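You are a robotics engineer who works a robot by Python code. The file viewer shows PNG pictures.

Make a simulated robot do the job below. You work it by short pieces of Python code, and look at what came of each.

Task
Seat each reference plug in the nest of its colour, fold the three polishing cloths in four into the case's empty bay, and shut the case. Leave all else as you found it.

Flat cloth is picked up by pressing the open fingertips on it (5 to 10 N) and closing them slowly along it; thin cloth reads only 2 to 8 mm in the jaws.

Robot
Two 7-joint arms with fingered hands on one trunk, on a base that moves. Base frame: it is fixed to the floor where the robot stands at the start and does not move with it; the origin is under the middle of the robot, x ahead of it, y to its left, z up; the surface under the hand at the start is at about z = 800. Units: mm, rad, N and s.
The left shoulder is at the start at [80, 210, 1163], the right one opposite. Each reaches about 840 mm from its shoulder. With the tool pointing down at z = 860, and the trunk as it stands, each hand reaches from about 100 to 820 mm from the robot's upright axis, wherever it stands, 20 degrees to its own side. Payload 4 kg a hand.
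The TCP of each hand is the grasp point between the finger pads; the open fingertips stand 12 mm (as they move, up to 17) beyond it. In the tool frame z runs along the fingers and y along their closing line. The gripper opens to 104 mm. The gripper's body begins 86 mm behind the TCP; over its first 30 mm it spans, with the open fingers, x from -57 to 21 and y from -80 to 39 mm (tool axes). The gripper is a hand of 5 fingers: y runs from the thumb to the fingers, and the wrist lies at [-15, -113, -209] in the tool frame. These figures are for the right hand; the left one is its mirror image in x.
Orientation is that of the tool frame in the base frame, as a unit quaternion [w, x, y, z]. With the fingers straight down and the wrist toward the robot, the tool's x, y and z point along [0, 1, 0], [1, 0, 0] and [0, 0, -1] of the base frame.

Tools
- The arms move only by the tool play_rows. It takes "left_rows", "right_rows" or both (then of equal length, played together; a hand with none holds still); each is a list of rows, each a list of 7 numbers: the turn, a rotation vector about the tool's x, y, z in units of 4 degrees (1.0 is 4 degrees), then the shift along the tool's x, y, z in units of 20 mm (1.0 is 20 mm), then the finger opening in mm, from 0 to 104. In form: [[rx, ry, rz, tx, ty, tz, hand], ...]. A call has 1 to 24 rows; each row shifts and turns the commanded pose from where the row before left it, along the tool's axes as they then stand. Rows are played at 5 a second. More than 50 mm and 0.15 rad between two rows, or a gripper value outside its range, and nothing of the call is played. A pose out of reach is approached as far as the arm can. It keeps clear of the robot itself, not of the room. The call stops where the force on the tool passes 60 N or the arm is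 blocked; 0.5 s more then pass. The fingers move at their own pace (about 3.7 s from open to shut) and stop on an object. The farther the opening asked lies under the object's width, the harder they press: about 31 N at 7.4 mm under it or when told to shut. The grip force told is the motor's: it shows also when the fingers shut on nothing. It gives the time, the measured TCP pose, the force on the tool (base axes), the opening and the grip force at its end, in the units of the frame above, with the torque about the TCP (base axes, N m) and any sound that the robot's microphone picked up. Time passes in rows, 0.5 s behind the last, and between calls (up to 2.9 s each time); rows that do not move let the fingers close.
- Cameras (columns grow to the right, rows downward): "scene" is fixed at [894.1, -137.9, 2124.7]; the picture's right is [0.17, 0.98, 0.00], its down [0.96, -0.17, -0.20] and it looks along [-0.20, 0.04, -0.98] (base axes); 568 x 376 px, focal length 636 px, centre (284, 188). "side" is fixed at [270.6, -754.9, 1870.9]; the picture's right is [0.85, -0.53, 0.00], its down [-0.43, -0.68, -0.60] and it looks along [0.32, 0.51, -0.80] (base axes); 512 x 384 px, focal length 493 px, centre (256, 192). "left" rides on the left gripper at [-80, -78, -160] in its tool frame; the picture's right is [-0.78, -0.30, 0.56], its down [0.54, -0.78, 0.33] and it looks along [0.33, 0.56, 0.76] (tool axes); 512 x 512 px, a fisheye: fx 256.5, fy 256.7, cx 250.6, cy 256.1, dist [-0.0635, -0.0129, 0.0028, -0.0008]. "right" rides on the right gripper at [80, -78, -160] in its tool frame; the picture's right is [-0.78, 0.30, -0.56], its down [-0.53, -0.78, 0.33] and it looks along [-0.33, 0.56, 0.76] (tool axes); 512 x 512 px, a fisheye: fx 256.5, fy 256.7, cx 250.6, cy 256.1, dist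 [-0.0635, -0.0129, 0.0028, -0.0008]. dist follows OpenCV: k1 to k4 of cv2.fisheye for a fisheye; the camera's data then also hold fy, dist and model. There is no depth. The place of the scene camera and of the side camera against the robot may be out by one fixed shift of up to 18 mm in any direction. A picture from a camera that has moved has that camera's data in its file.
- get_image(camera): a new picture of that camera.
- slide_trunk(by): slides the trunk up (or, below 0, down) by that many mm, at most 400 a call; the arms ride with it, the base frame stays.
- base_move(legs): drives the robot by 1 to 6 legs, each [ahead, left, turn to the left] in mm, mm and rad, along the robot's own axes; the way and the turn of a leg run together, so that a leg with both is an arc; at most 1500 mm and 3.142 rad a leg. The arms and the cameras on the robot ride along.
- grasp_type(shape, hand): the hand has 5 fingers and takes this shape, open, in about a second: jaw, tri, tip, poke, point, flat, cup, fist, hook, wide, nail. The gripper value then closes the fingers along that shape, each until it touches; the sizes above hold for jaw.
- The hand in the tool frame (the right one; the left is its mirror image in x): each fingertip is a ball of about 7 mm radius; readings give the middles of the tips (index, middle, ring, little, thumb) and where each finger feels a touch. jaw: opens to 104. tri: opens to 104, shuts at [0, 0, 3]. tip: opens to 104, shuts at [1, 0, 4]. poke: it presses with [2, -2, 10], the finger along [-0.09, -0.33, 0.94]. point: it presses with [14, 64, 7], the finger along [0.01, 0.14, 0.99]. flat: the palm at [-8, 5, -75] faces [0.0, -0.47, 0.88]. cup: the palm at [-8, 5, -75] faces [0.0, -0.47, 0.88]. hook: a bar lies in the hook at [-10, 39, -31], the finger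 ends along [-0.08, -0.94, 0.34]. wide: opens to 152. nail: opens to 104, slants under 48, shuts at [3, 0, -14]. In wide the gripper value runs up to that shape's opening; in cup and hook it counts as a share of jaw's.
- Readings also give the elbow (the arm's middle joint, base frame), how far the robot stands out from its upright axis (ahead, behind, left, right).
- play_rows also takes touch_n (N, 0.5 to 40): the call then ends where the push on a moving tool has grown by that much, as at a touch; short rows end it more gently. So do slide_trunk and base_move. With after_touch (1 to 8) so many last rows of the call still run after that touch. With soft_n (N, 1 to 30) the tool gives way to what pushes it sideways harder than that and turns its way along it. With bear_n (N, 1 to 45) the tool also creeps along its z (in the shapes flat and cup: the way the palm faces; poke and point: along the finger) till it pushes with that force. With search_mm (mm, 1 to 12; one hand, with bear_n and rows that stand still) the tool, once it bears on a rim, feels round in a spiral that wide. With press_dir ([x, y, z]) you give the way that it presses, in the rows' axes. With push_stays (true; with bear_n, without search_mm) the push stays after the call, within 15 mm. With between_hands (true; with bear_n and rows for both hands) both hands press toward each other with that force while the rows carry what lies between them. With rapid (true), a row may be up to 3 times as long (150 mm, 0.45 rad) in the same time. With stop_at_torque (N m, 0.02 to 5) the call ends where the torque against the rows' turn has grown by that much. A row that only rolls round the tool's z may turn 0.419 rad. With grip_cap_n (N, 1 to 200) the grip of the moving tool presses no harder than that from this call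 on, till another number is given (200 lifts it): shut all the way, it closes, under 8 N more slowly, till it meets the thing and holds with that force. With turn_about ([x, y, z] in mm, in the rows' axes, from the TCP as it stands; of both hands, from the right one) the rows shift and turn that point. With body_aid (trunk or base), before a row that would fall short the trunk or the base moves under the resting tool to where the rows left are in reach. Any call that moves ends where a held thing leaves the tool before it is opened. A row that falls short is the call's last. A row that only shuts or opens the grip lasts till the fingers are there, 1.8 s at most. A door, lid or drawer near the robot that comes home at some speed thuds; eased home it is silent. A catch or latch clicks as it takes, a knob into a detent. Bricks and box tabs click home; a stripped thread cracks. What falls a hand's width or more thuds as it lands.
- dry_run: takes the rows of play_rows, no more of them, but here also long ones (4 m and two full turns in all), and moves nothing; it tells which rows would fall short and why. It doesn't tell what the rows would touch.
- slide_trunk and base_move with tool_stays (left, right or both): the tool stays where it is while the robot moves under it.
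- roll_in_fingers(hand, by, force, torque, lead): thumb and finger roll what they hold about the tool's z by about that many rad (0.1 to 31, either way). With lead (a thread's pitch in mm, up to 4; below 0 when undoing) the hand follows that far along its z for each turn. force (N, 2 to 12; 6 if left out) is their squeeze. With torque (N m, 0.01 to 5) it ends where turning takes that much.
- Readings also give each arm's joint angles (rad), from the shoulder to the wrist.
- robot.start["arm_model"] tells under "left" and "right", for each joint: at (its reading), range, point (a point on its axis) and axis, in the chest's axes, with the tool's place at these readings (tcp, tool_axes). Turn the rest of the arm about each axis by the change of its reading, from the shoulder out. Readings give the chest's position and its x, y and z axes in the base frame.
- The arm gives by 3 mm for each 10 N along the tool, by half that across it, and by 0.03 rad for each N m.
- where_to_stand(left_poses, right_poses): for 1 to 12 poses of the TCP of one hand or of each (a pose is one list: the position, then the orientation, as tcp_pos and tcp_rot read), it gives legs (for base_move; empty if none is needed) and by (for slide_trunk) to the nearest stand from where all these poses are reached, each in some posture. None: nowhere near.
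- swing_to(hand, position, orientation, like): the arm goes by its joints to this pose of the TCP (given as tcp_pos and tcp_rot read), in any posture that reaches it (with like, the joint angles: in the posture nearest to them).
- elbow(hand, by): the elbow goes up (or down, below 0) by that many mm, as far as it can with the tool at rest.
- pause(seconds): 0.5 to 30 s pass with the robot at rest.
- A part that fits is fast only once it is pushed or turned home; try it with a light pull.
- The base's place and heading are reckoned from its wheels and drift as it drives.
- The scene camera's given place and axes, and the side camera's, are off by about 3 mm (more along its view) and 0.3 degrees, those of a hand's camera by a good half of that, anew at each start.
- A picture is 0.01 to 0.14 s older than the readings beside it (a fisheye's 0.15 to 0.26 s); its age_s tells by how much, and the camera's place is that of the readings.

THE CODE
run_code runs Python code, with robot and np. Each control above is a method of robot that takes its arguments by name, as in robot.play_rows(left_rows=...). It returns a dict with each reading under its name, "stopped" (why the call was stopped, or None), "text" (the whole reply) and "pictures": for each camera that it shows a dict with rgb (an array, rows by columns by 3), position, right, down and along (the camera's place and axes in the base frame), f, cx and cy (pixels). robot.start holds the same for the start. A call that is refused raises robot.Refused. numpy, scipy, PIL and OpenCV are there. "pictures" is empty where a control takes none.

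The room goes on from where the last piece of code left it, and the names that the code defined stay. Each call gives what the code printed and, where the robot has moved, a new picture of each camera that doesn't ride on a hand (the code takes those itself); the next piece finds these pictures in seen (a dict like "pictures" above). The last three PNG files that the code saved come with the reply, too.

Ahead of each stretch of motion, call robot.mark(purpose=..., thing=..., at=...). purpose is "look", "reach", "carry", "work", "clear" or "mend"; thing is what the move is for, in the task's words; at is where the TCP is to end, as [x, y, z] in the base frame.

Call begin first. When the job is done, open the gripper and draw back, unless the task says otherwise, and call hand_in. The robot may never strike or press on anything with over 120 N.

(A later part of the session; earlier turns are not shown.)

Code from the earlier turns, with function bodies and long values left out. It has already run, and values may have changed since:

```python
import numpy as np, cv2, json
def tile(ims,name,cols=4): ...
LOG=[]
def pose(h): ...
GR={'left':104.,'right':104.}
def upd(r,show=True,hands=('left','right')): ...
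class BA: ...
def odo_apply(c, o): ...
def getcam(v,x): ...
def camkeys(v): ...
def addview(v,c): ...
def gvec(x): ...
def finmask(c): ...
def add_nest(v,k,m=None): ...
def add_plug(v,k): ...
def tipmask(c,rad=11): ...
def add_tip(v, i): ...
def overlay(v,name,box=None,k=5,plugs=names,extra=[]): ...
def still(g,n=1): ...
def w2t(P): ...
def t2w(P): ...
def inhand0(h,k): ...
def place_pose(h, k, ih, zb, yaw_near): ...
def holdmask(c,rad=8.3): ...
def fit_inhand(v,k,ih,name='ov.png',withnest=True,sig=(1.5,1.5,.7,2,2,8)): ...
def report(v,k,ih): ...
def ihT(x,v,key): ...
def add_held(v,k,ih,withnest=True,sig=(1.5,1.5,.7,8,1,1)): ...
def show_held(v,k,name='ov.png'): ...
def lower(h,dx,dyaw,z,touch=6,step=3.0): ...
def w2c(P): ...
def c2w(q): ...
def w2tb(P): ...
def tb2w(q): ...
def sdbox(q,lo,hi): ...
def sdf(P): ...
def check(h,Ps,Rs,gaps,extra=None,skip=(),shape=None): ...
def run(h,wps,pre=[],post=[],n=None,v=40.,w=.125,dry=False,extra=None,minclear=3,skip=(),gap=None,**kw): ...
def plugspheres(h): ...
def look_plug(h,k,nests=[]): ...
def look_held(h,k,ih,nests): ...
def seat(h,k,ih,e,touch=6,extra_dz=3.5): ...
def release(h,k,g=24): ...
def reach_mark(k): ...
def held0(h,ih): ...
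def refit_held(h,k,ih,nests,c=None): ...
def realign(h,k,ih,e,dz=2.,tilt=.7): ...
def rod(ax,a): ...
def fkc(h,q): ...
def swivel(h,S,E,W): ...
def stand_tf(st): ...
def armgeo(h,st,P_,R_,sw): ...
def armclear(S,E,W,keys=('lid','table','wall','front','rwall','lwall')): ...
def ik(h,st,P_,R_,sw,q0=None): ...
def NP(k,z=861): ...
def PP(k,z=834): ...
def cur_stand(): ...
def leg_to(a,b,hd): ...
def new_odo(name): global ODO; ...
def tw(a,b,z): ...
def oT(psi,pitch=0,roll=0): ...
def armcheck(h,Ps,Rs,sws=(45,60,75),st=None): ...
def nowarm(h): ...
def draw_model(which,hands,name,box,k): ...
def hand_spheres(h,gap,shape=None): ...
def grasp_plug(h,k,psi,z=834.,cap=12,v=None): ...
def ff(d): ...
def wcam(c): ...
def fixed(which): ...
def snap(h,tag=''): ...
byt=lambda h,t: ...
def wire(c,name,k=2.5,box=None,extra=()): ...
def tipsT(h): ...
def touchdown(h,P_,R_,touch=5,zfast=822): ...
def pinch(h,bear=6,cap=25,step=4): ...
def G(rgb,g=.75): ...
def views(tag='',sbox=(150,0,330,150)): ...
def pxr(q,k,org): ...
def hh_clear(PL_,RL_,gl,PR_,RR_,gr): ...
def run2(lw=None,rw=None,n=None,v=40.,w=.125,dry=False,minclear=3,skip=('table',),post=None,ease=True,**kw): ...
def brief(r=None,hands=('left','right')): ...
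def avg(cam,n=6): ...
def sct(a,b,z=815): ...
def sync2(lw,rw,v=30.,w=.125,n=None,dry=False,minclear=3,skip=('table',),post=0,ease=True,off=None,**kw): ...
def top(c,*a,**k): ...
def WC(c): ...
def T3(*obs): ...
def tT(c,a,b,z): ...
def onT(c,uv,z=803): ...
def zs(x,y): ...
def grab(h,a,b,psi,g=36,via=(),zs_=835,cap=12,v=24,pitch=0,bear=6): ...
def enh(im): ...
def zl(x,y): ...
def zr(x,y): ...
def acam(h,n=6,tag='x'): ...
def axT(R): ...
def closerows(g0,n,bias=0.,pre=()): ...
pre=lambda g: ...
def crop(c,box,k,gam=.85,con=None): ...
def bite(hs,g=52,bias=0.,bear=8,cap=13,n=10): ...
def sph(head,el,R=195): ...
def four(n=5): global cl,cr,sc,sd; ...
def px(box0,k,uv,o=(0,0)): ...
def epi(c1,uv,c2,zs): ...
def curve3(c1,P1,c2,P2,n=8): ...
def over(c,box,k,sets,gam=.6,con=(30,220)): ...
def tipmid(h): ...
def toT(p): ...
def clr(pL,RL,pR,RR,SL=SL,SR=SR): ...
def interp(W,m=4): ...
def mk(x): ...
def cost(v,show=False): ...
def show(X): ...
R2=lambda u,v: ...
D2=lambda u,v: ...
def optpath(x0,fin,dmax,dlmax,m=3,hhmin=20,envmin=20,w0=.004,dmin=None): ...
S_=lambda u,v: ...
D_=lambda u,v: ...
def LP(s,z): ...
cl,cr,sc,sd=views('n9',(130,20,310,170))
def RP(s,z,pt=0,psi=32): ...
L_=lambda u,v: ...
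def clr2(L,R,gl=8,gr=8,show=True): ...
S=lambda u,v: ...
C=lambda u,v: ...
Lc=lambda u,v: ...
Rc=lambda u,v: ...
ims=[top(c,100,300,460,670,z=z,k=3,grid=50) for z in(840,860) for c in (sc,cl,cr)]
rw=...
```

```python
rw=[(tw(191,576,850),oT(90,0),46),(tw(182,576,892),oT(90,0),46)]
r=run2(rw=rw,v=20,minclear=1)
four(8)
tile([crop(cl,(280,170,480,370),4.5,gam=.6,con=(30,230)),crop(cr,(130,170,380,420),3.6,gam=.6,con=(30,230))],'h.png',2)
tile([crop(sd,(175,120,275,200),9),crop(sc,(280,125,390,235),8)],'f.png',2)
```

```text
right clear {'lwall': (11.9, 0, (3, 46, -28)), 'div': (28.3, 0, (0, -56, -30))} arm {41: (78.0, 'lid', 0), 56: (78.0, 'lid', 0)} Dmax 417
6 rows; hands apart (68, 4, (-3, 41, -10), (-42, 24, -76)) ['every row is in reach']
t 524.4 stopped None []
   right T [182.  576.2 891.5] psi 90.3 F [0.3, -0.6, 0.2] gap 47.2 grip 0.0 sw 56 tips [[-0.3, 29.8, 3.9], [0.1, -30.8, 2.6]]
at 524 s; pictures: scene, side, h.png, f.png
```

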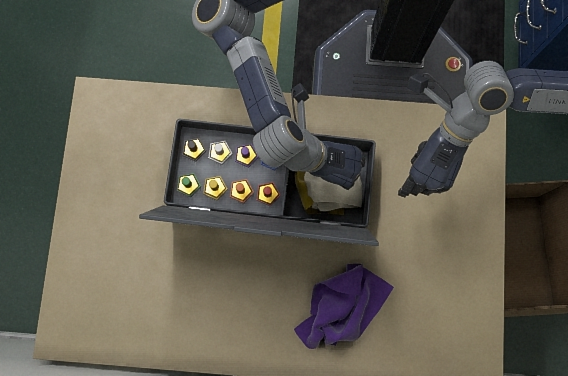

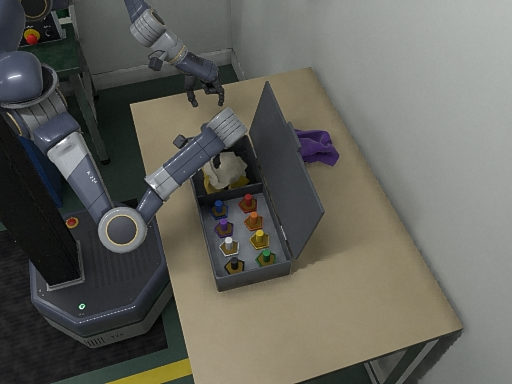

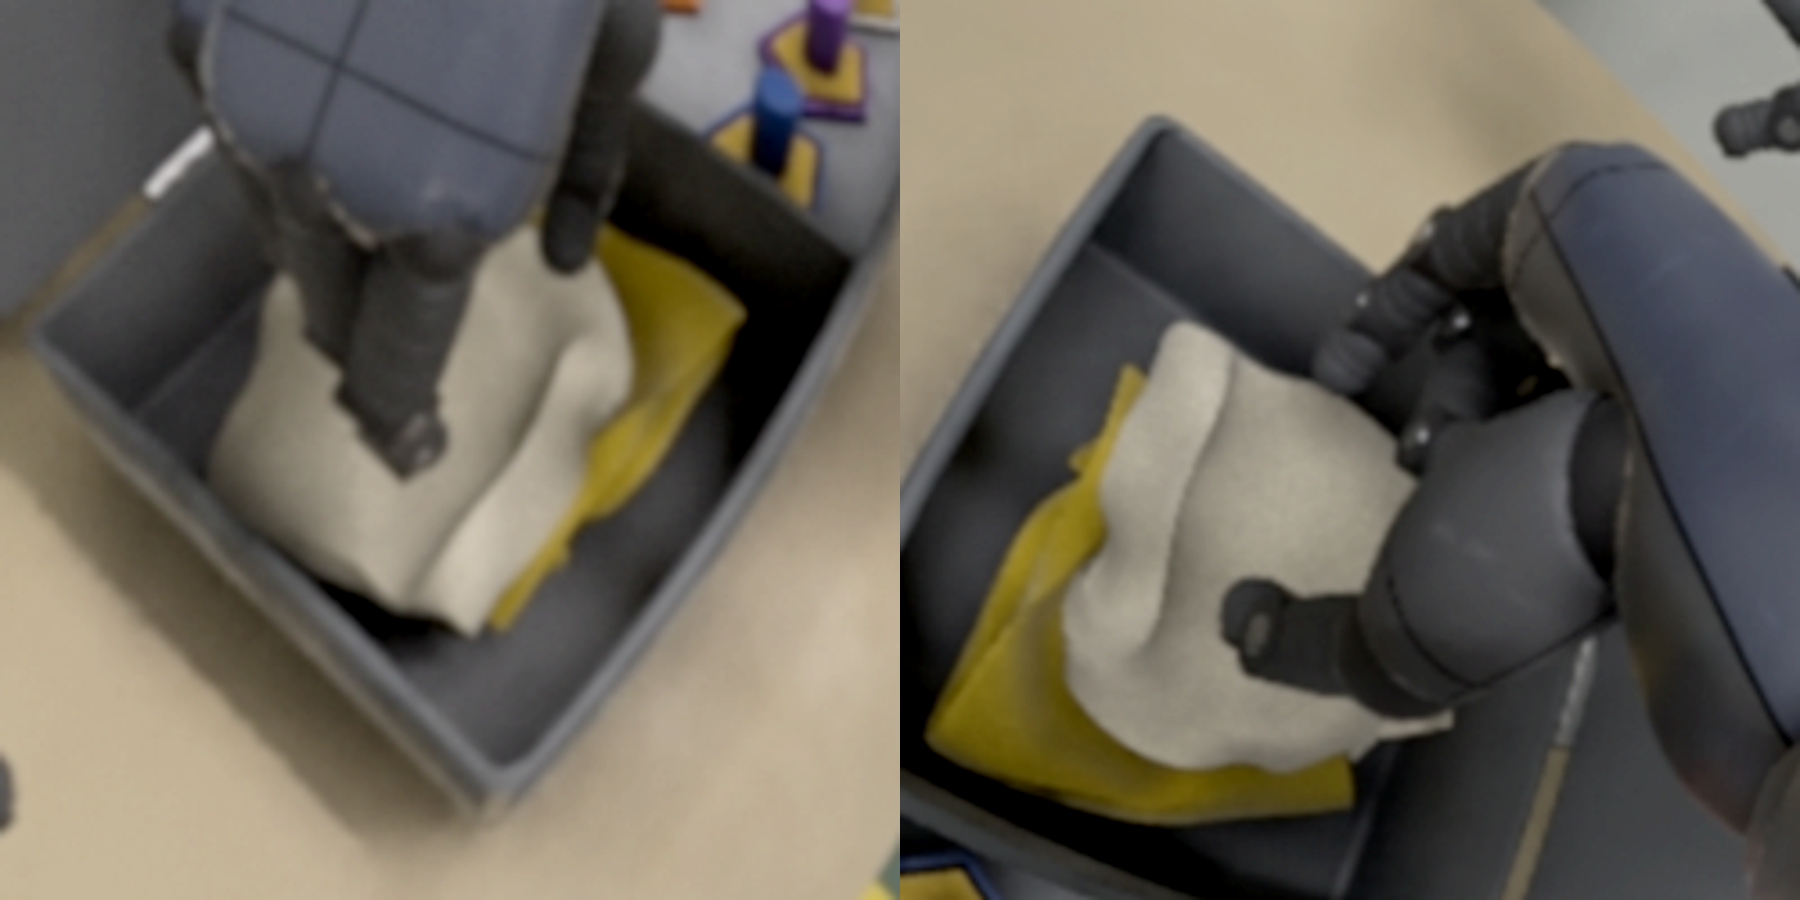

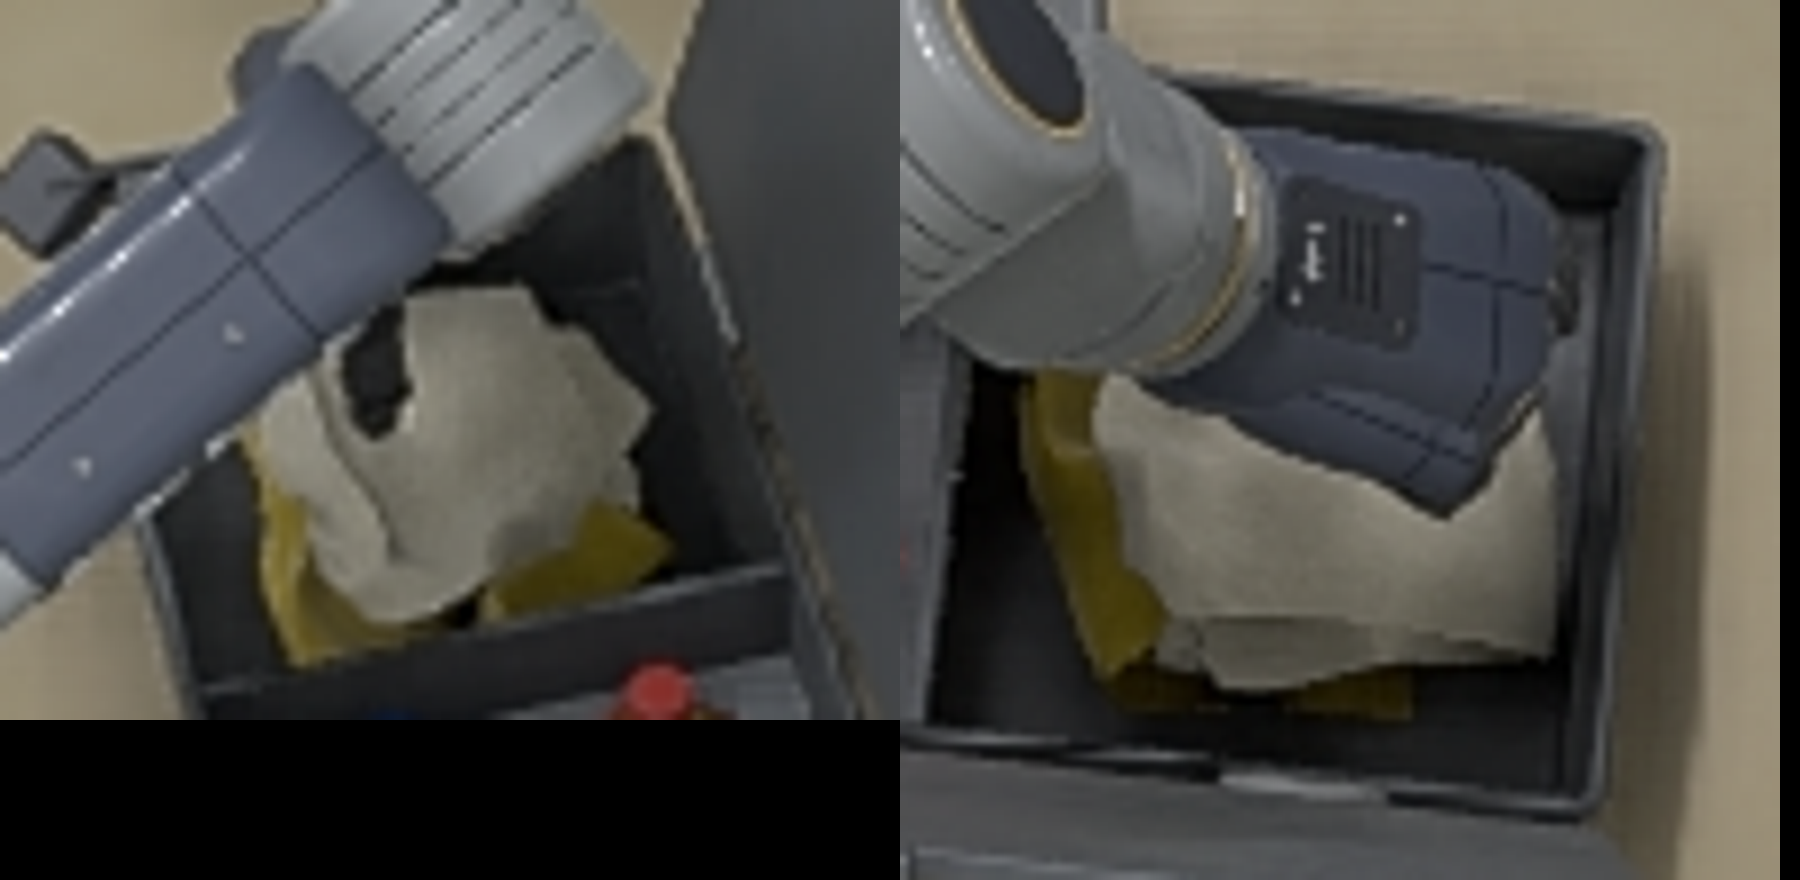

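```python
S=lambda u,v:px((175,120),9,(u,v)); C=lambda u,v:px((280,125),8,(u,v),(900,0)); Lc=lambda u,v:px((280,170),4.5,(u,v)); Rc=lambda u,v:px((130,170),3.6,(u,v),(900,0))
print('ridge crest'); curve3(cl,[Lc(432,572),Lc(465,510),Lc(520,450),Lc(550,385),Lc(570,345)],cr,[Rc(1233,350),Rc(1222,410),Rc(1180,490),Rc(1165,580),Rc(1155,645)],6)
print('front foot'); curve3(cl,[Lc(475,635),Lc(520,570),Lc(575,490),Lc(592,440),Lc(630,385)],cr,[Rc(1175,322),Rc(1140,395),Rc(1102,480),Rc(1105,545),Rc(1065,600),Rc(1068,670)],6)
print('far spine',T3((sd,S(528,290)),(sc,C(1553,655))))
print('top hem',T3((sd,S(580,400)),(sc,C(1300,615))))
print('yellow front',T3((cl,Lc(500,630)),(cr,Rc(1130,366))),T3((cl,Lc(745,315)),(cr,Rc(928,738))))
ims=[top(c,100,300,460,670,z=z,k=3,grid=50) for z in(835,855) for c in (sd,cl,cr)]
tile(ims,'t.png',3)
```

```text
ridge crest
(array([171.7, 618.6, 842.9]), array([0., 0., 0., 0.]))
(array([179.2, 600.4, 826.2]), array([0., 0., 0., 0.]))
(array([180.8, 583.7, 821. ]), array([0., 0., 0., 0.]))
(array([175.7, 574.7, 838.4]), array([-0., -0., -0., -0.]))
(array([178.1, 560.6, 840.7]), array([0.1, 0.1, 0. , 0. ]))
(array([179.8, 546.6, 844.6]), array([-0., -0., -0., -0.]))
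front foot
(array([153.2, 622.6, 839.2]), array([-0.2, -0.2, -0.2, -0.1]))
(array([156.7, 604.1, 825.6]), array([0., 0., 0., 0.]))
(array([160.6, 583.1, 810.5]), array([0., 0., 0., 0.]))
(array([157.4, 573.2, 830.6]), array([0.1, 0.1, 0.1, 0. ]))
(array([164.3, 551.8, 819.4]), array([0., 0., 0., 0.]))
(array([155.7, 553.4, 859.7]), array([-0., -0., -0., -0.]))
far spine (array([247.6, 634.8, 822.8]), array([-1.1, -0.3, -0.4,  0.7]))
top hem (array([246.1, 568. , 845.8]), array([-0.9, -0.2, -0.3,  0.6]))
yellow front (array([151.6, 613.2, 820.5]), array([0.1, 0.1, 0.1, 0. ])) (array([143. , 493.6, 826. ]), array([0.2, 0.1, 0.1, 0.1]))
at 524 s; pictures: t.png
```

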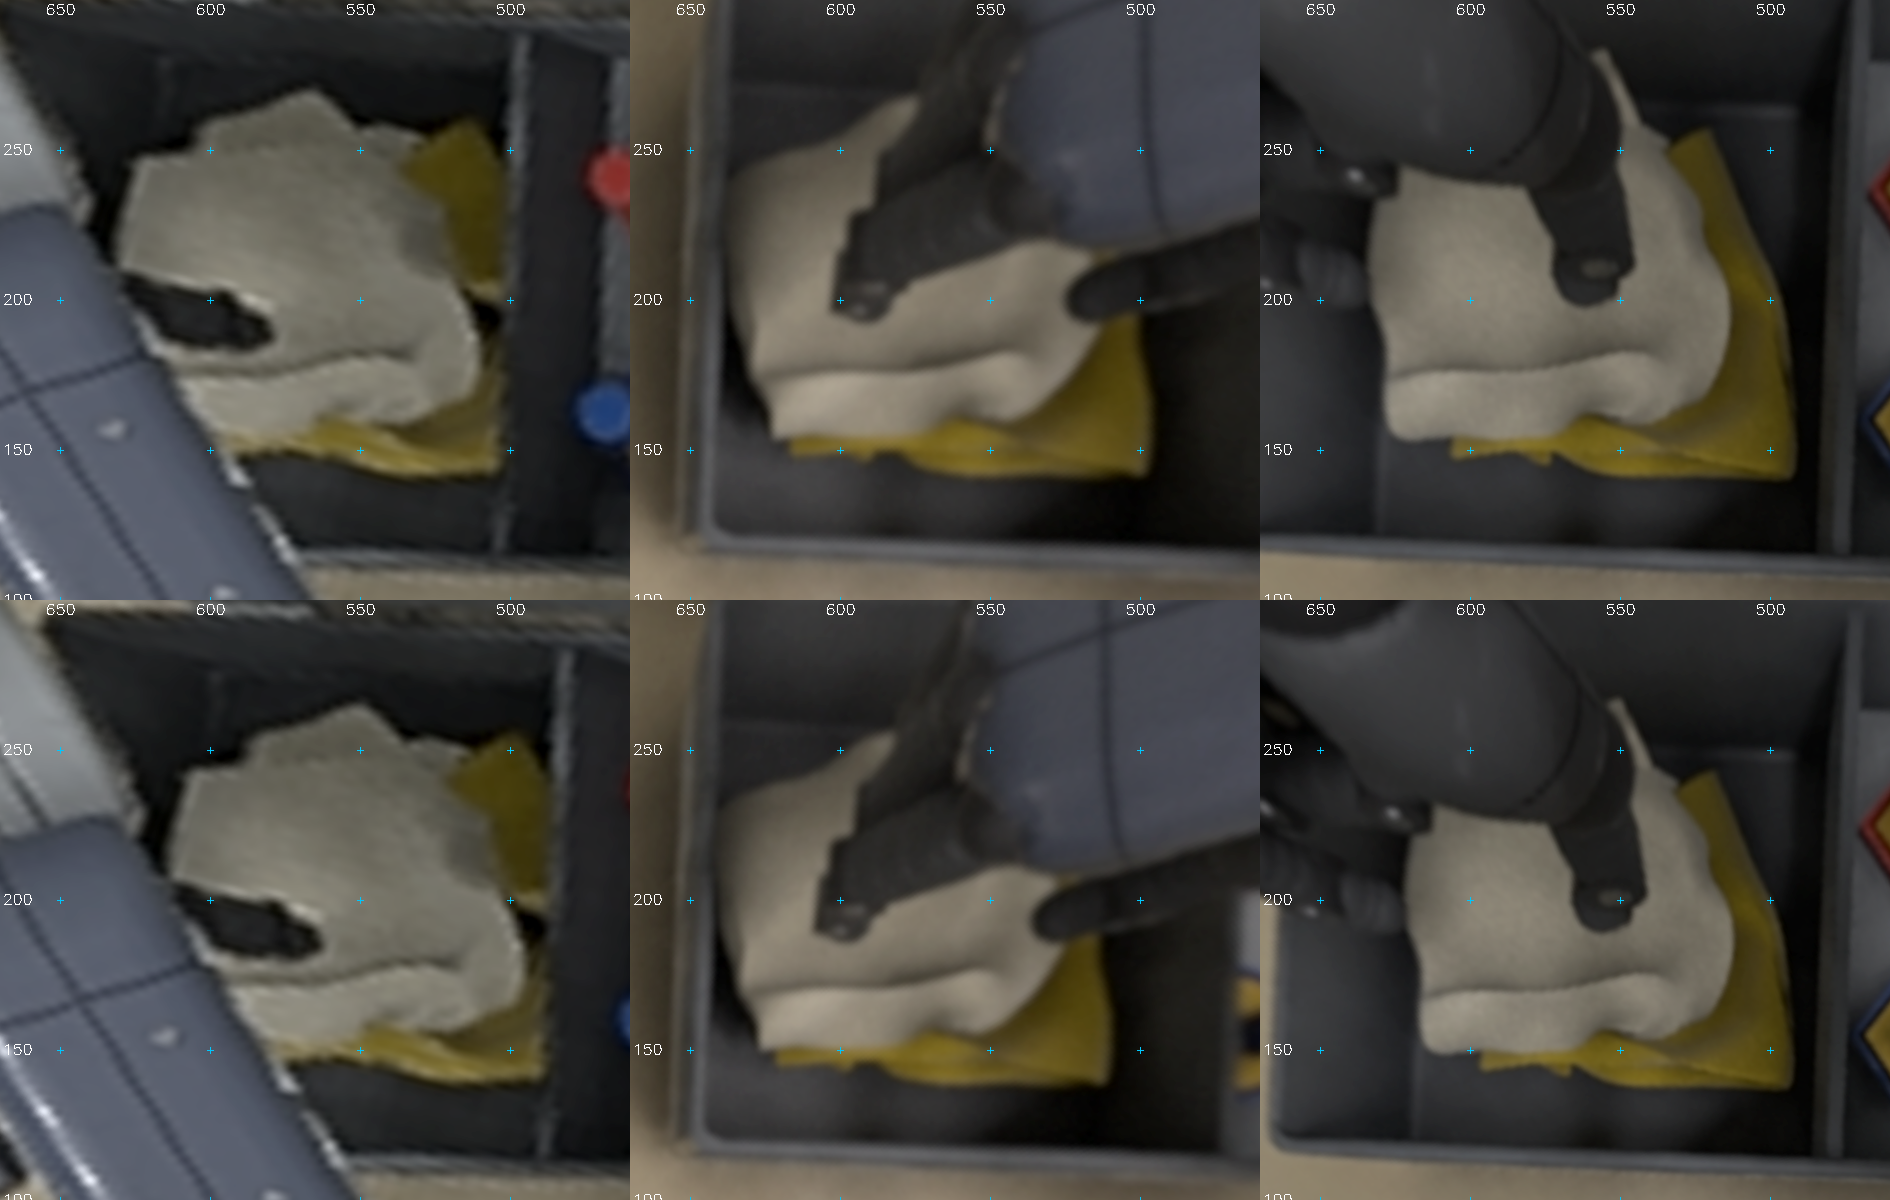

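```python
robot.mark(purpose='work',thing='smooth the white cloth\'s fold forward',at=[float(x) for x in tw(146,578,880)])
rw=[(tw(191,577,862),oT(90,0),46),(tw(188,578,845),oT(90,0),46),(tw(170,578,842),oT(90,0),46),(tw(146,578,841),oT(90,0),46),(tw(142,578,856),oT(90,0),46),(tw(142,578,895),oT(90,0),46)]
r=run2(rw=rw,v=11,minclear=2)
four(8)
tile([crop(cl,(280,170,480,370),4.5,gam=.6,con=(30,230)),crop(cr,(130,170,380,420),3.6,gam=.6,con=(30,230))],'h.png',2)
ims=[top(c,100,300,460,670,z=z,k=3,grid=50) for z in(838,) for c in (sc,sd,cl,cr)]
tile(ims,'t.png',2)
```

```text
right clear {'front': (10.2, 10, (3, 40, -10)), 'lwall': (9.7, 5, (3, 46, -28)), 'div': (29.5, 8, (0, -56, -30))} arm {41: (84.0, 'lid', 4), 56: (84.0, 'lid', 4)} Dmax 411
16 rows; hands apart (68, 2, (-3, 31, 4), (-42, 24, -76)) ['every row is in reach']
t 528.0 stopped None []
   right T [142.2 578.2 894.8] psi 89.9 F [0.1, 0.5, 0.8] gap 47.2 grip 0.1 sw 55 tips [[-0.3, 29.8, 3.9], [0.1, -30.8, 2.6]]
at 528 s; pictures: scene, side, h.png, t.png
```

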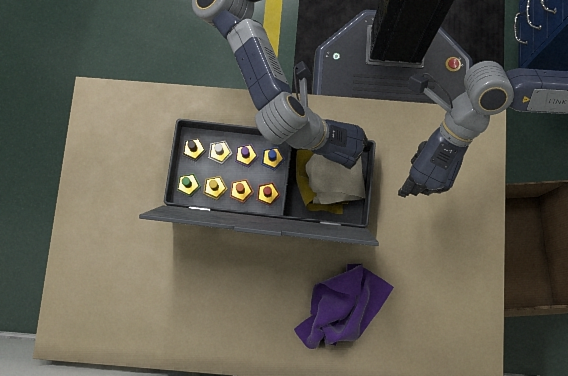

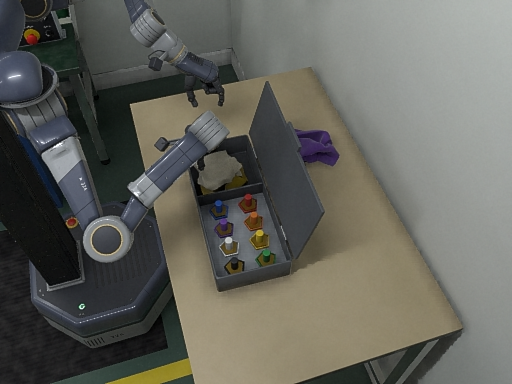

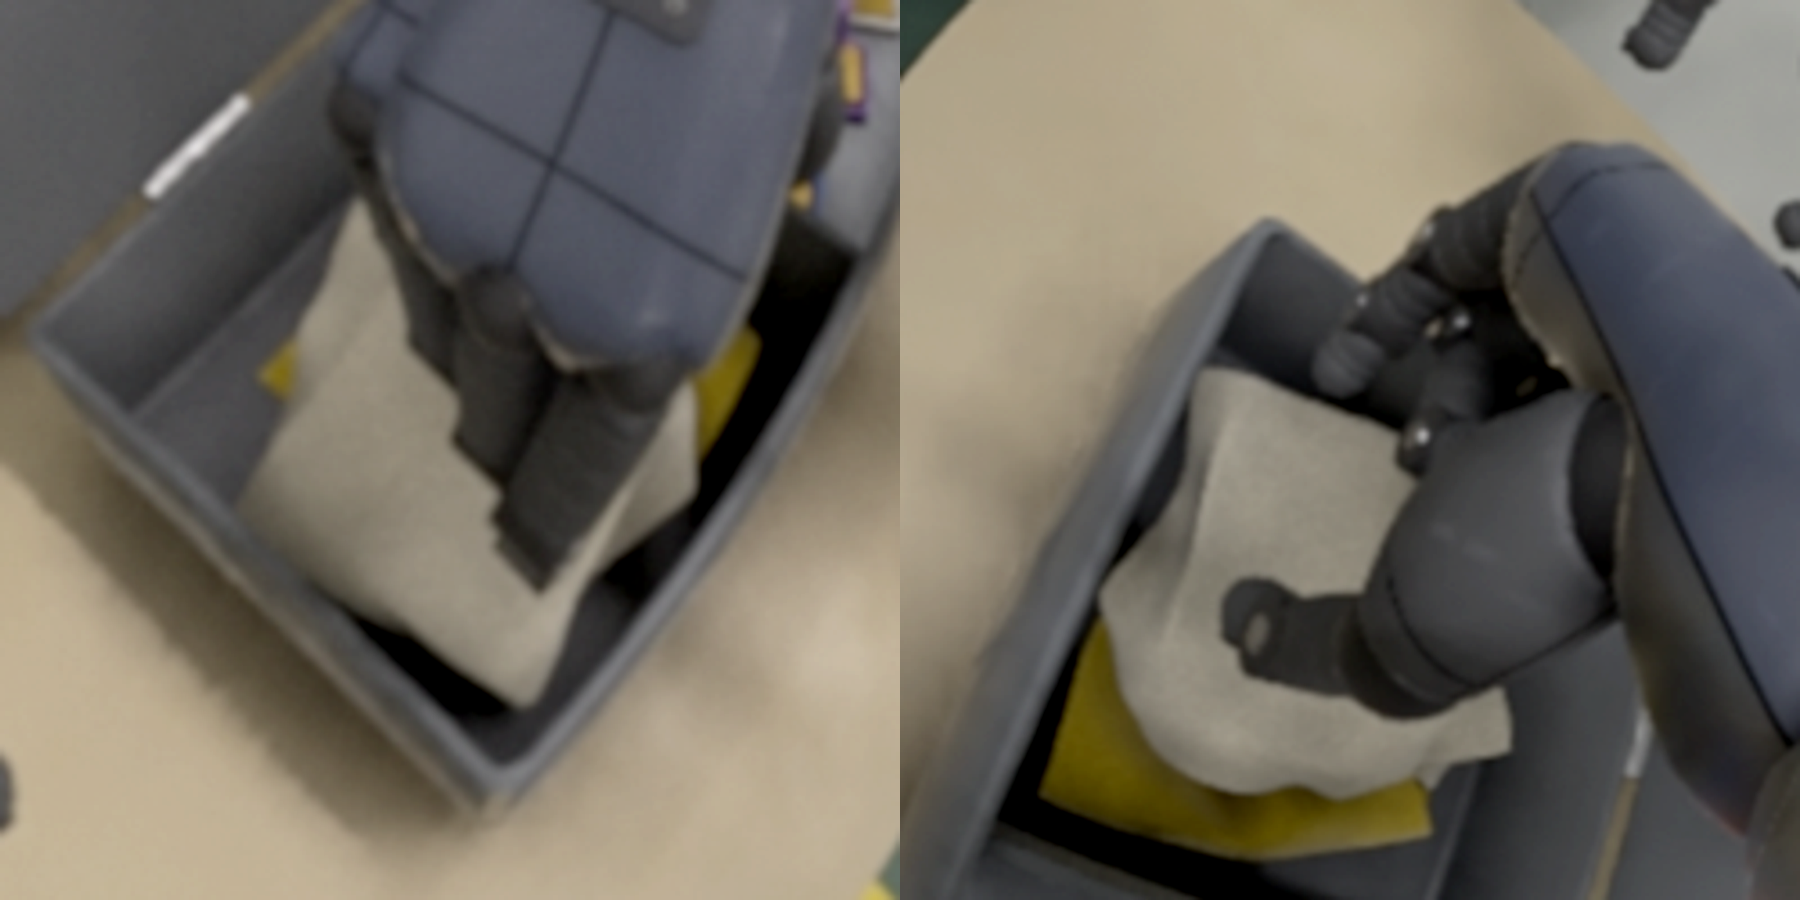

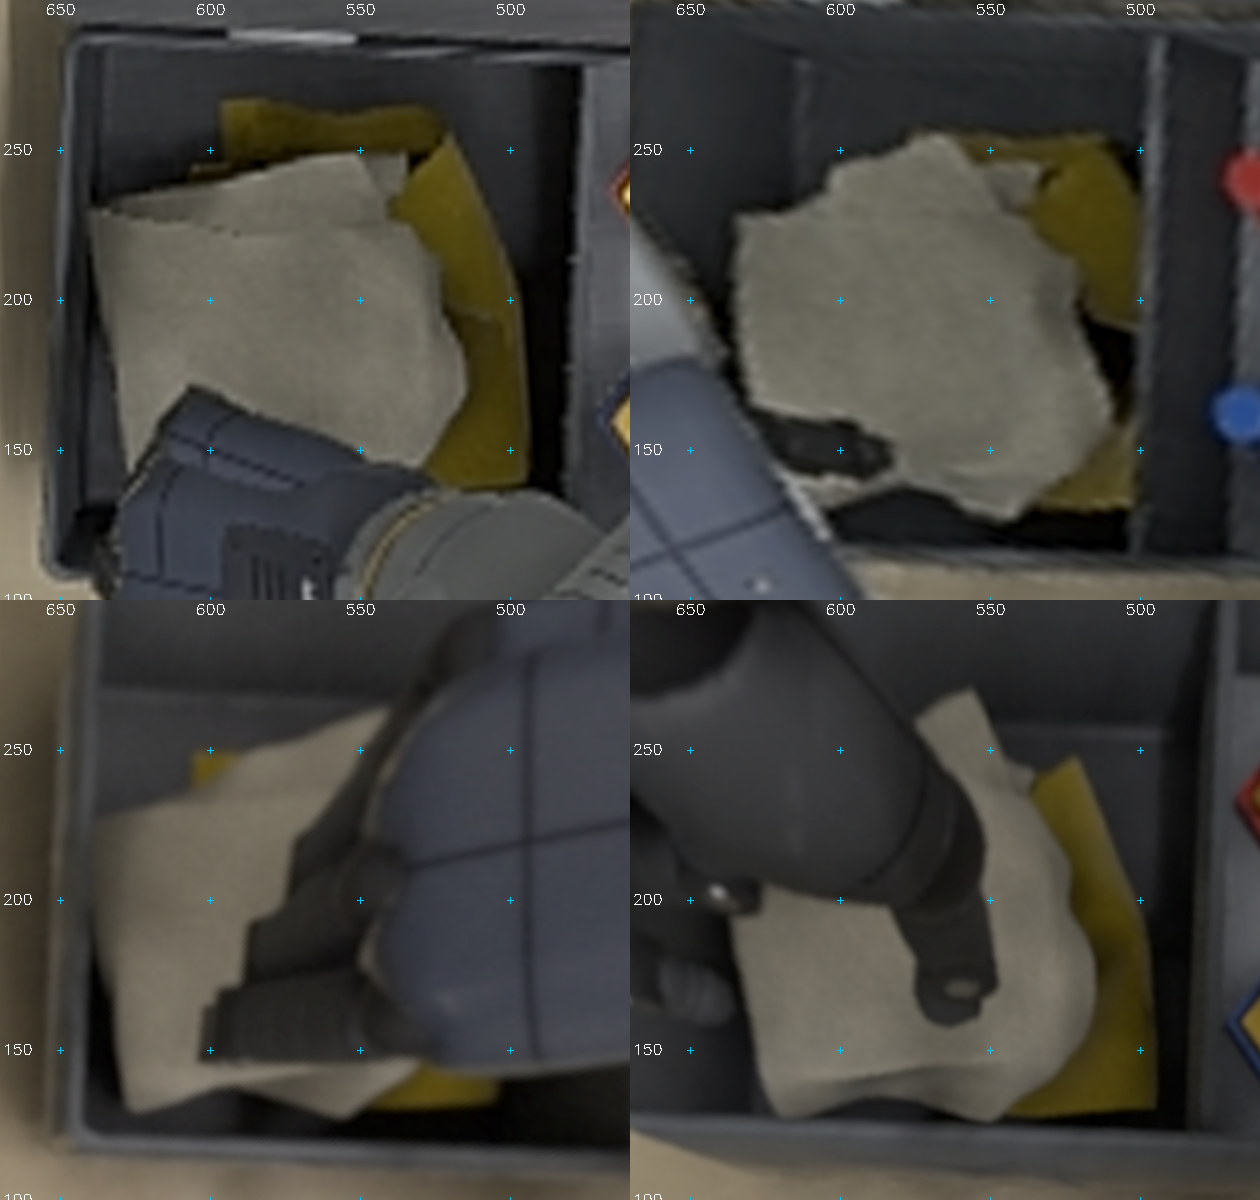

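```python
four(14)
a=top(sc,340,560,500,730,z=806,k=4.5,gam=.6,grid=25); b=crop(sd,(292,120,348,175),16,gam=.6,con=(20,230))
tile([a,b],'t.png',2)
print([k for k in LOG[0].keys()][:5], len(LOG))
```

```text
['stopped', 'text', 'clock', 'left_tcp_pos', 'left_tcp_rot'] 189
at 528 s; pictures: none, as the robot has not moved
```

```python
a=top(sc,340,560,500,730,z=806,k=4,gam=.6,grid=25); b=crop(sd,(292,120,348,175),15,gam=.6,con=(20,230))
print(a.size,b.size); tile([a,b],'p.png',2)
```

```text
(920, 880) (840, 825)
at 528 s; pictures: p.png
```

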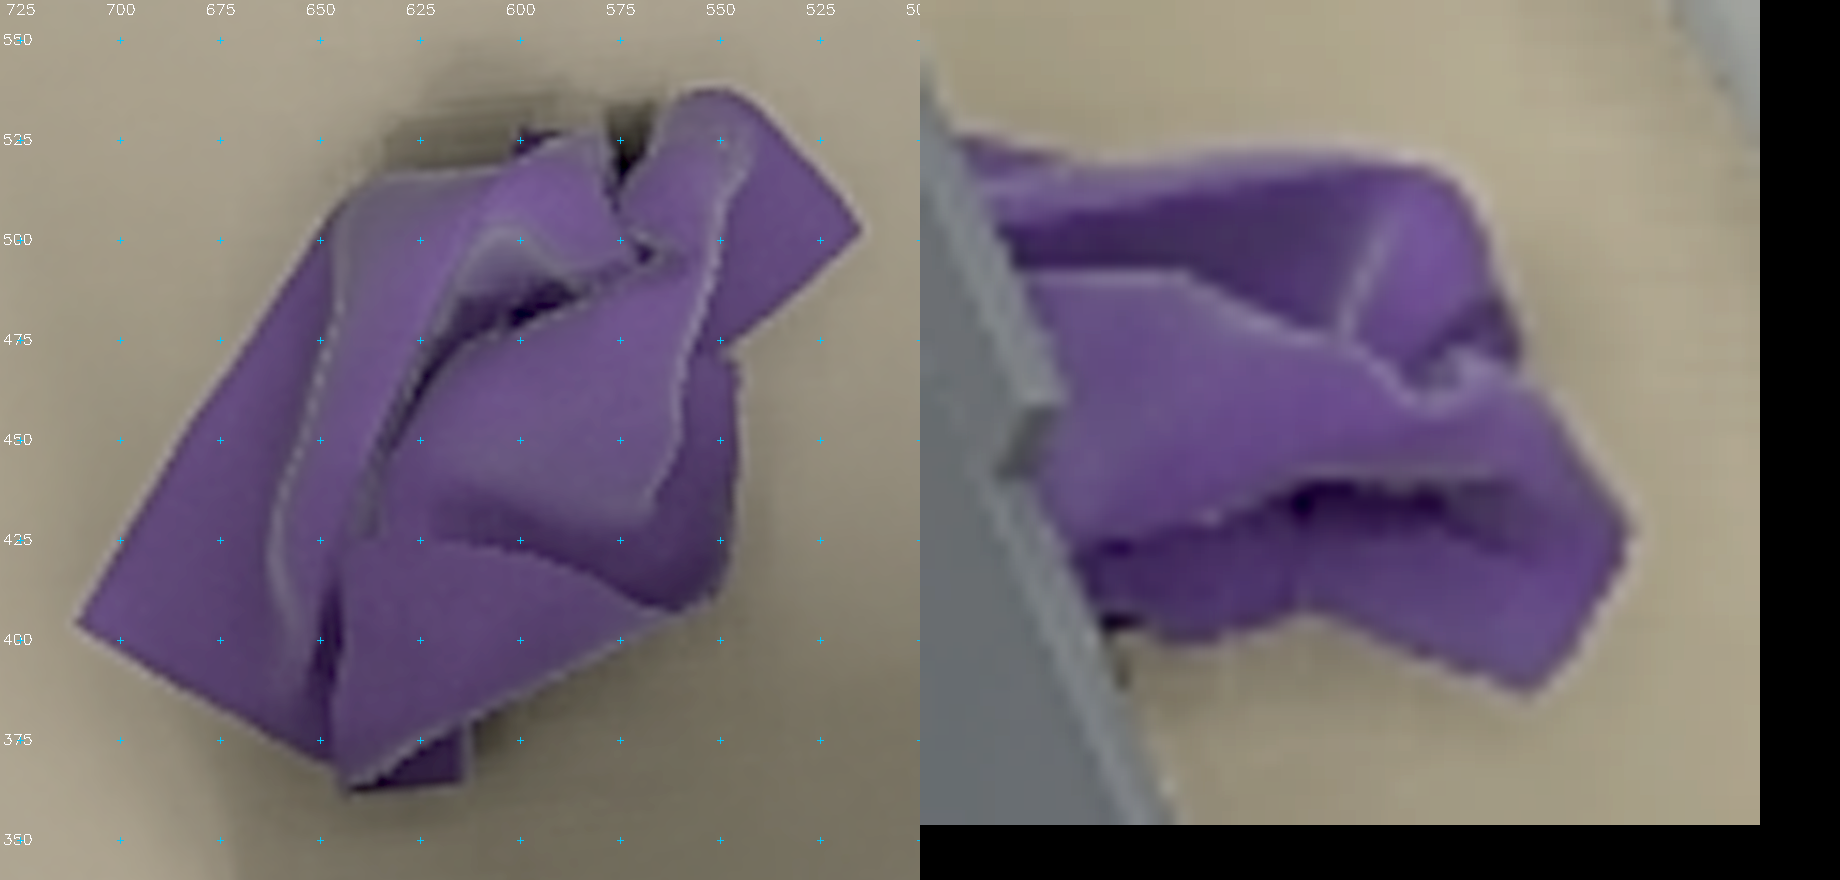

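```python
Rn=(142,578,895,90,0,0)
for L in [(416,683,812,-29,0,-12),(416,683,812,-33,0,-12),(416,683,812,-31,0,-16),(395,696,812,-31,0,-14)]:
    clr2(L,Rn,gl=52,gr=46)
lw=[(tw(310,735,925),oT(-28,2,-14),52),(tw(405,692,865),oT(-31,0,-15),52),(tw(415,684,845),oT(-31,0,-15),52)]
run2(lw=lw+[(tw(416,683,808),oT(-31,0,-15),52)],dry=True)
robot.mark(purpose='reach',thing='purple polishing cloth, near corner',at=[float(x) for x in tw(416,683,818)])
r=run2(lw=lw,v=36)
cl=acam('left',10)
a=top(cl,340,540,580,740,z=803,k=4.4,gam=.6,grid=25); b=crop(cl,(190,140,400,350),4.2,gam=.55,con=(20,230))
tile([a,b],'p.png',2)
```

```text
hh 115 ((-86, -88, -173), (-42, 24, -76)) L {'lid': 15.8} R {'front': 21.0}
hh 119 ((-86, -88, -173), (-42, 24, -76)) L {'lid': 22.3} R {'front': 21.0}
hh 130 ((-86, -88, -173), (-42, 24, -76)) L {'lid': 28.4} R {'front': 21.0}
hh 115 ((-86, -88, -173), (-42, 24, -76)) L {} R {'front': 21.0}
left clear {'lid': (25.7, 9, (-86, -88, -173))} arm {69: (108.0, 'lid', 8), 84: (108.0, 'lid', 8)} Dmax 587
10 rows; hands apart (92, 0, (-3, 33, 4), (-42, 24, -76)) ['every row is in reach']
left clear {} arm {69: (109.0, 'lid', 9), 84: (109.0, 'lid', 9)} Dmax 576
10 rows; hands apart (91, 0, (-3, 33, 4), (-42, 24, -76)) ['every row is in reach']
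t 530.4 stopped None []
   left T [415.  683.  844.4] psi -31.5 F [-0.4, 2.8, -0.9] gap 49.7 grip 0.0 sw 73 tips [[0.6, 32.0, 3.7], [0.6, -34.3, 2.7]]
at 530 s; pictures: scene, side, p.png
```

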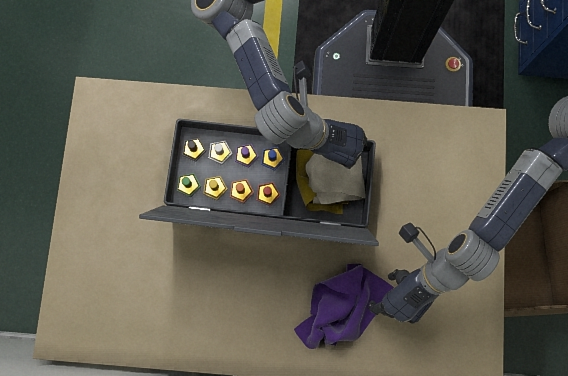

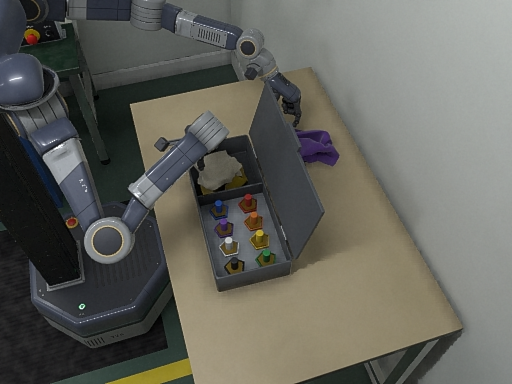

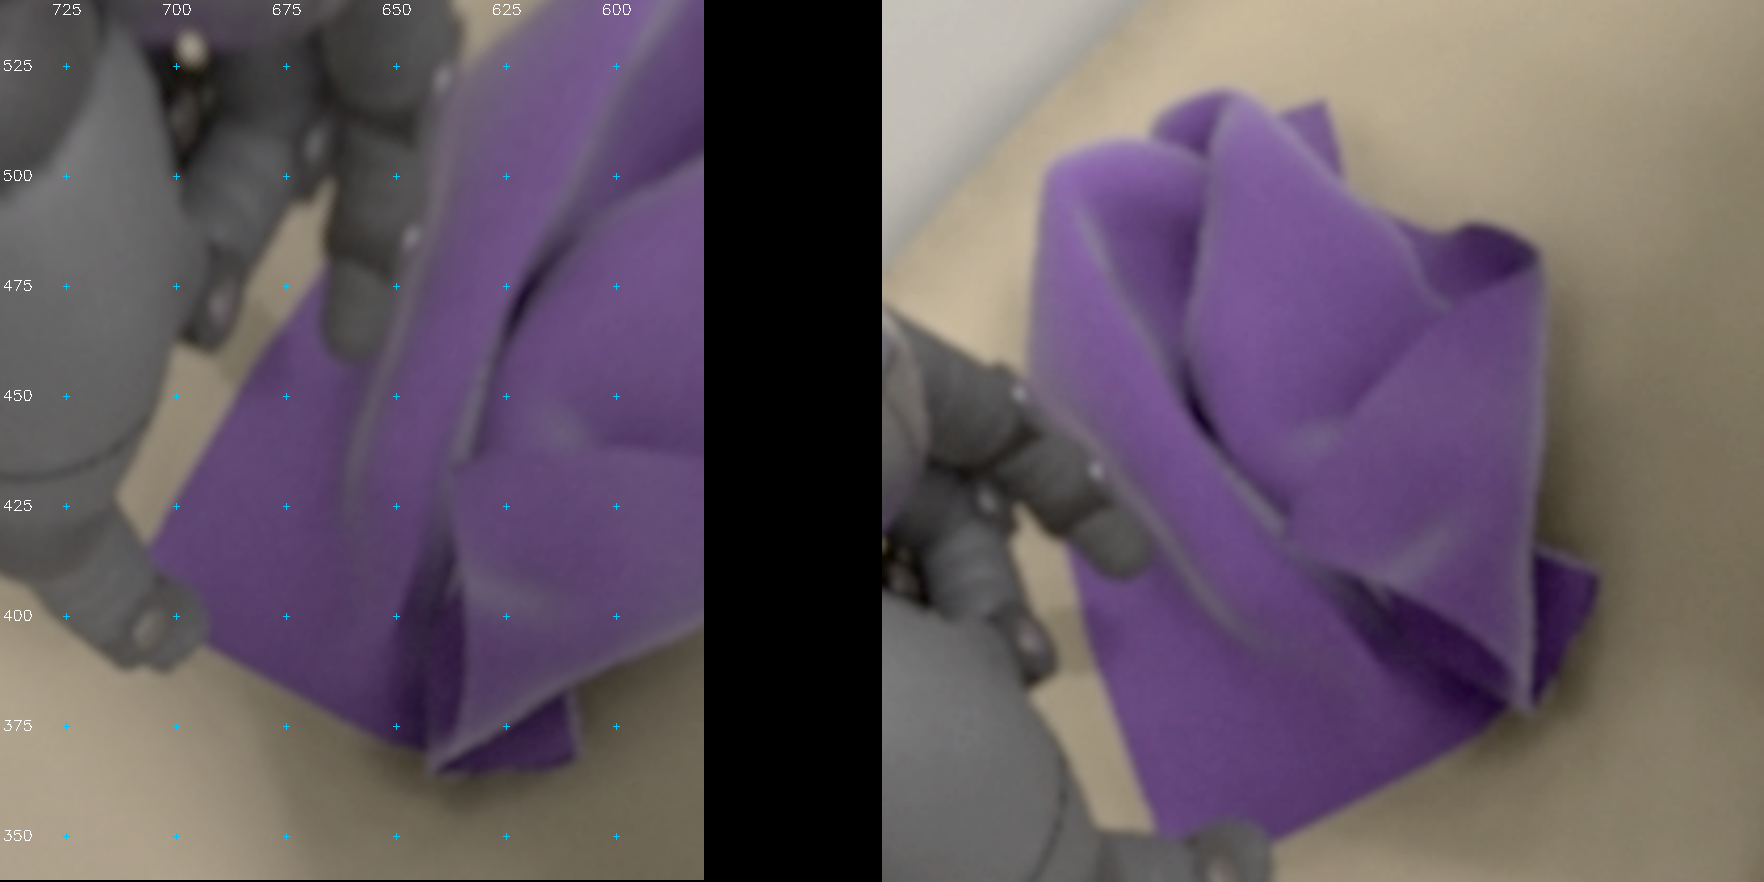

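```python
r=run2(lw=[(tw(417,685,818),oT(-31,0,-15),52)],v=14)
print(tipsT('left')[[0,4]])
robot.mark(purpose='work',thing='pinch the purple cloth\'s corner',at=[float(x) for x in tw(417,685,811)])
r=bite('left',g=52,bias=0.,bear=8,cap=13)
t=tipsT('left')[[0,4]]; print(t,np.linalg.norm(t[0]-t[1]))
cl=acam('left',8)
a=top(cl,340,540,580,740,z=803,k=4.4,gam=.6,grid=25); b=crop(cl,(190,140,400,350),4.2,gam=.55,con=(20,230))
tile([a,b],'p.png',2)
```

```text
left clear {'lid': (28.1, 3, (-86, -88, -173))} arm {58: (108.0, 'lid', 0), 73: (108.0, 'lid', 0)} Dmax 583
4 rows; hands apart (130, 3, (-86, -88, -173), (-42, 24, -76)) ['every row is in reach']
t 531.6 stopped None []
   left T [416.3 684.3 817.7] psi -30.9 F [0.3, 0.6, 1.2] gap 49.7 grip 0.1 sw 71 tips [[0.6, 32.0, 3.7], [0.6, -34.3, 2.7]]
[[443.53 667.52 813.91]
 [386.8  701.83 815.  ]]
t 533.6 stopped stopped in row 6 (left hand): the held thing left the tool; the commanded pose is now the measured one []
   left T [416.1 682.1 812.6] psi -30.9 F [1.9, 1.0, 5.2] gap 46.4 grip 0.0 sw 70 tips [[-0.6, 30.4, 4.2], [-0.2, -35.6, 2.4]]
[[441.33 665.03 808.7 ]
 [385.16 699.69 810.34]] 66.02575255156135
at 534 s; pictures: scene, side, p.png
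```

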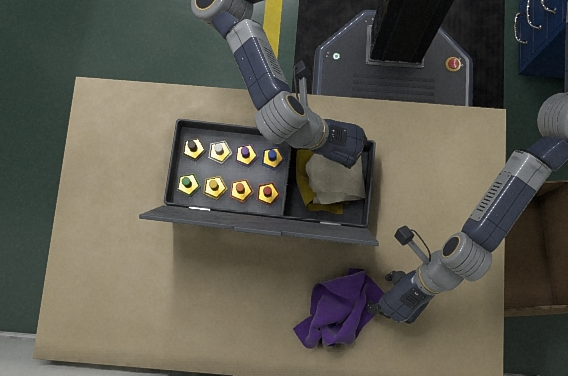

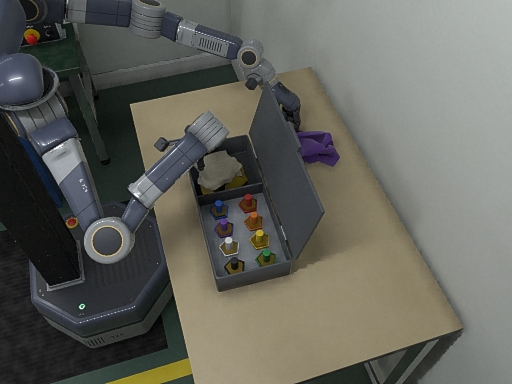

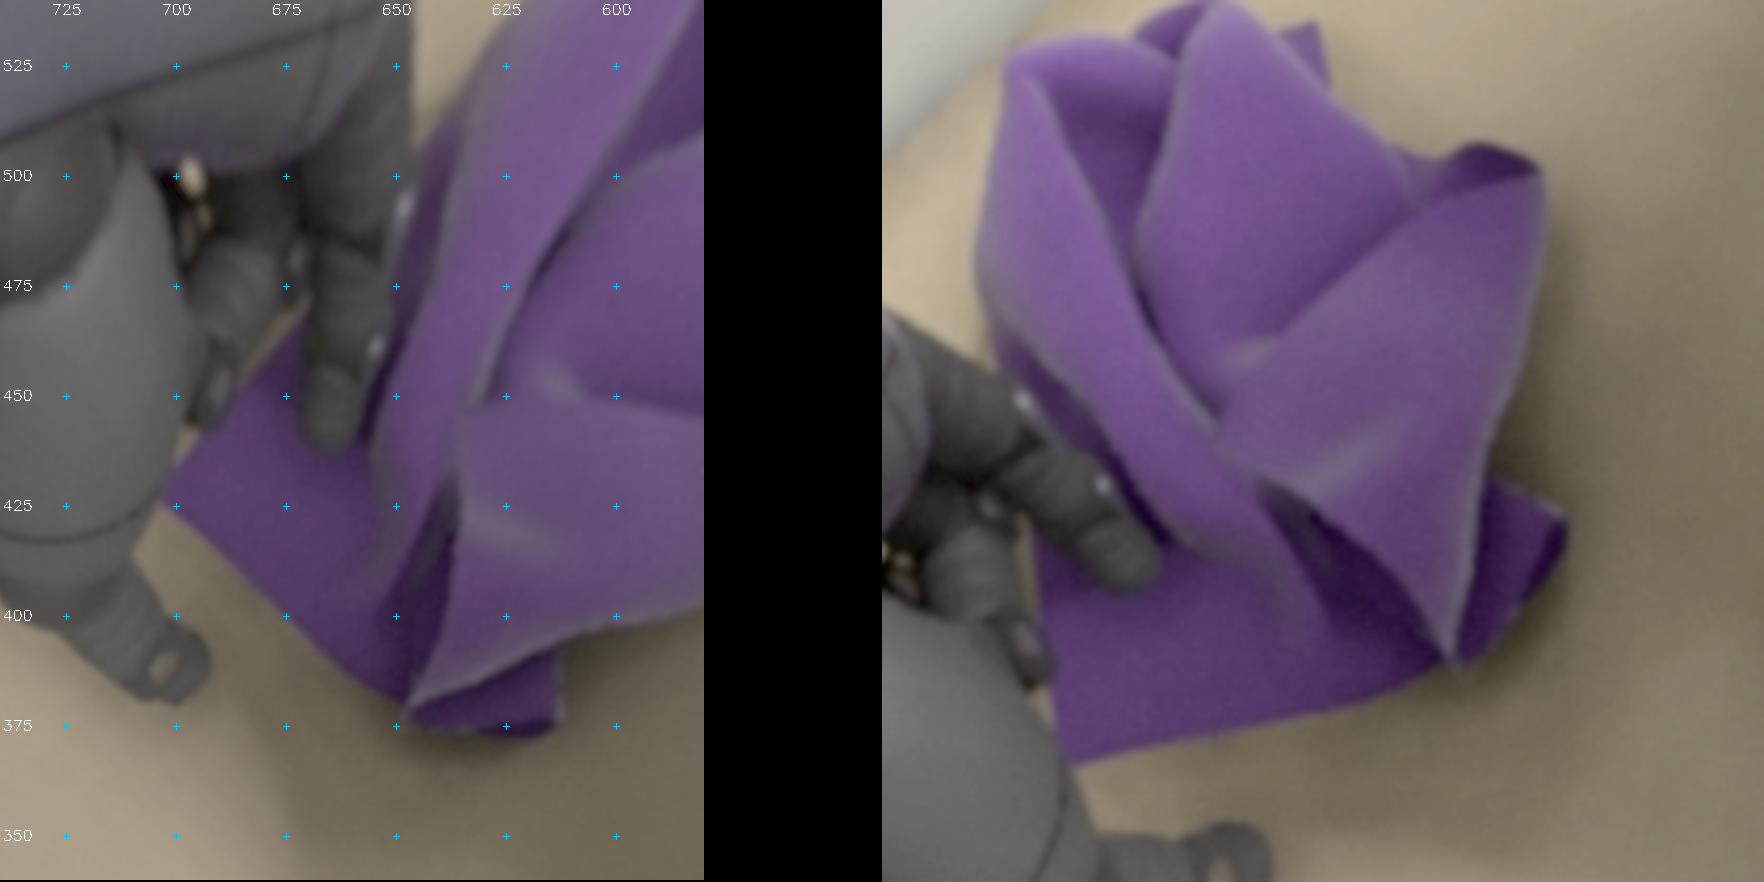

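```python
GR['left']=48
robot.mark(purpose='mend',thing='draw the purple cloth\'s corner out flat',at=[float(x) for x in tw(356,727,812)])
p0,R0=pose('left'); d=R0.inv().apply(tw(356,727,812.6)-tw(416.1,682.1,812.6)); print(d)
w_=np.array([.4,.8,1,1,1,1,.7,.3]); w_/=w_.sum()
rows=[[0,0,0,*(d*x/20),48] for x in w_]
r=robot.play_rows(left_rows=rows,bear_n=4); upd(r,False); brief(r,['left']); print(tipsT('left')[[0,4]])
cl=acam('left',8); sc=dict(fixed('scene')); sc['rgb']=avg('scene',8)
a=top(cl,320,540,580,780,z=803,k=4,gam=.6,grid=25); b=top(sc,320,540,540,780,z=803,k=4,gam=.6,grid=25)
tile([a,b],'p.png',2)
```

```text
[  7.36 -74.63  -1.97]
t 535.8 stopped None []
   left T [356.6 726.6 812.4] psi -30.8 F [1.2, 0.6, 4.6] gap 49.0 grip 0.0 sw 72 tips [[0.2, 31.8, 4.4], [-0.6, -32.5, 3.5]]
[[383.4  709.51 808.17]
 [327.89 741.97 809.1 ]]
at 536 s; pictures: scene, side, p.png
```

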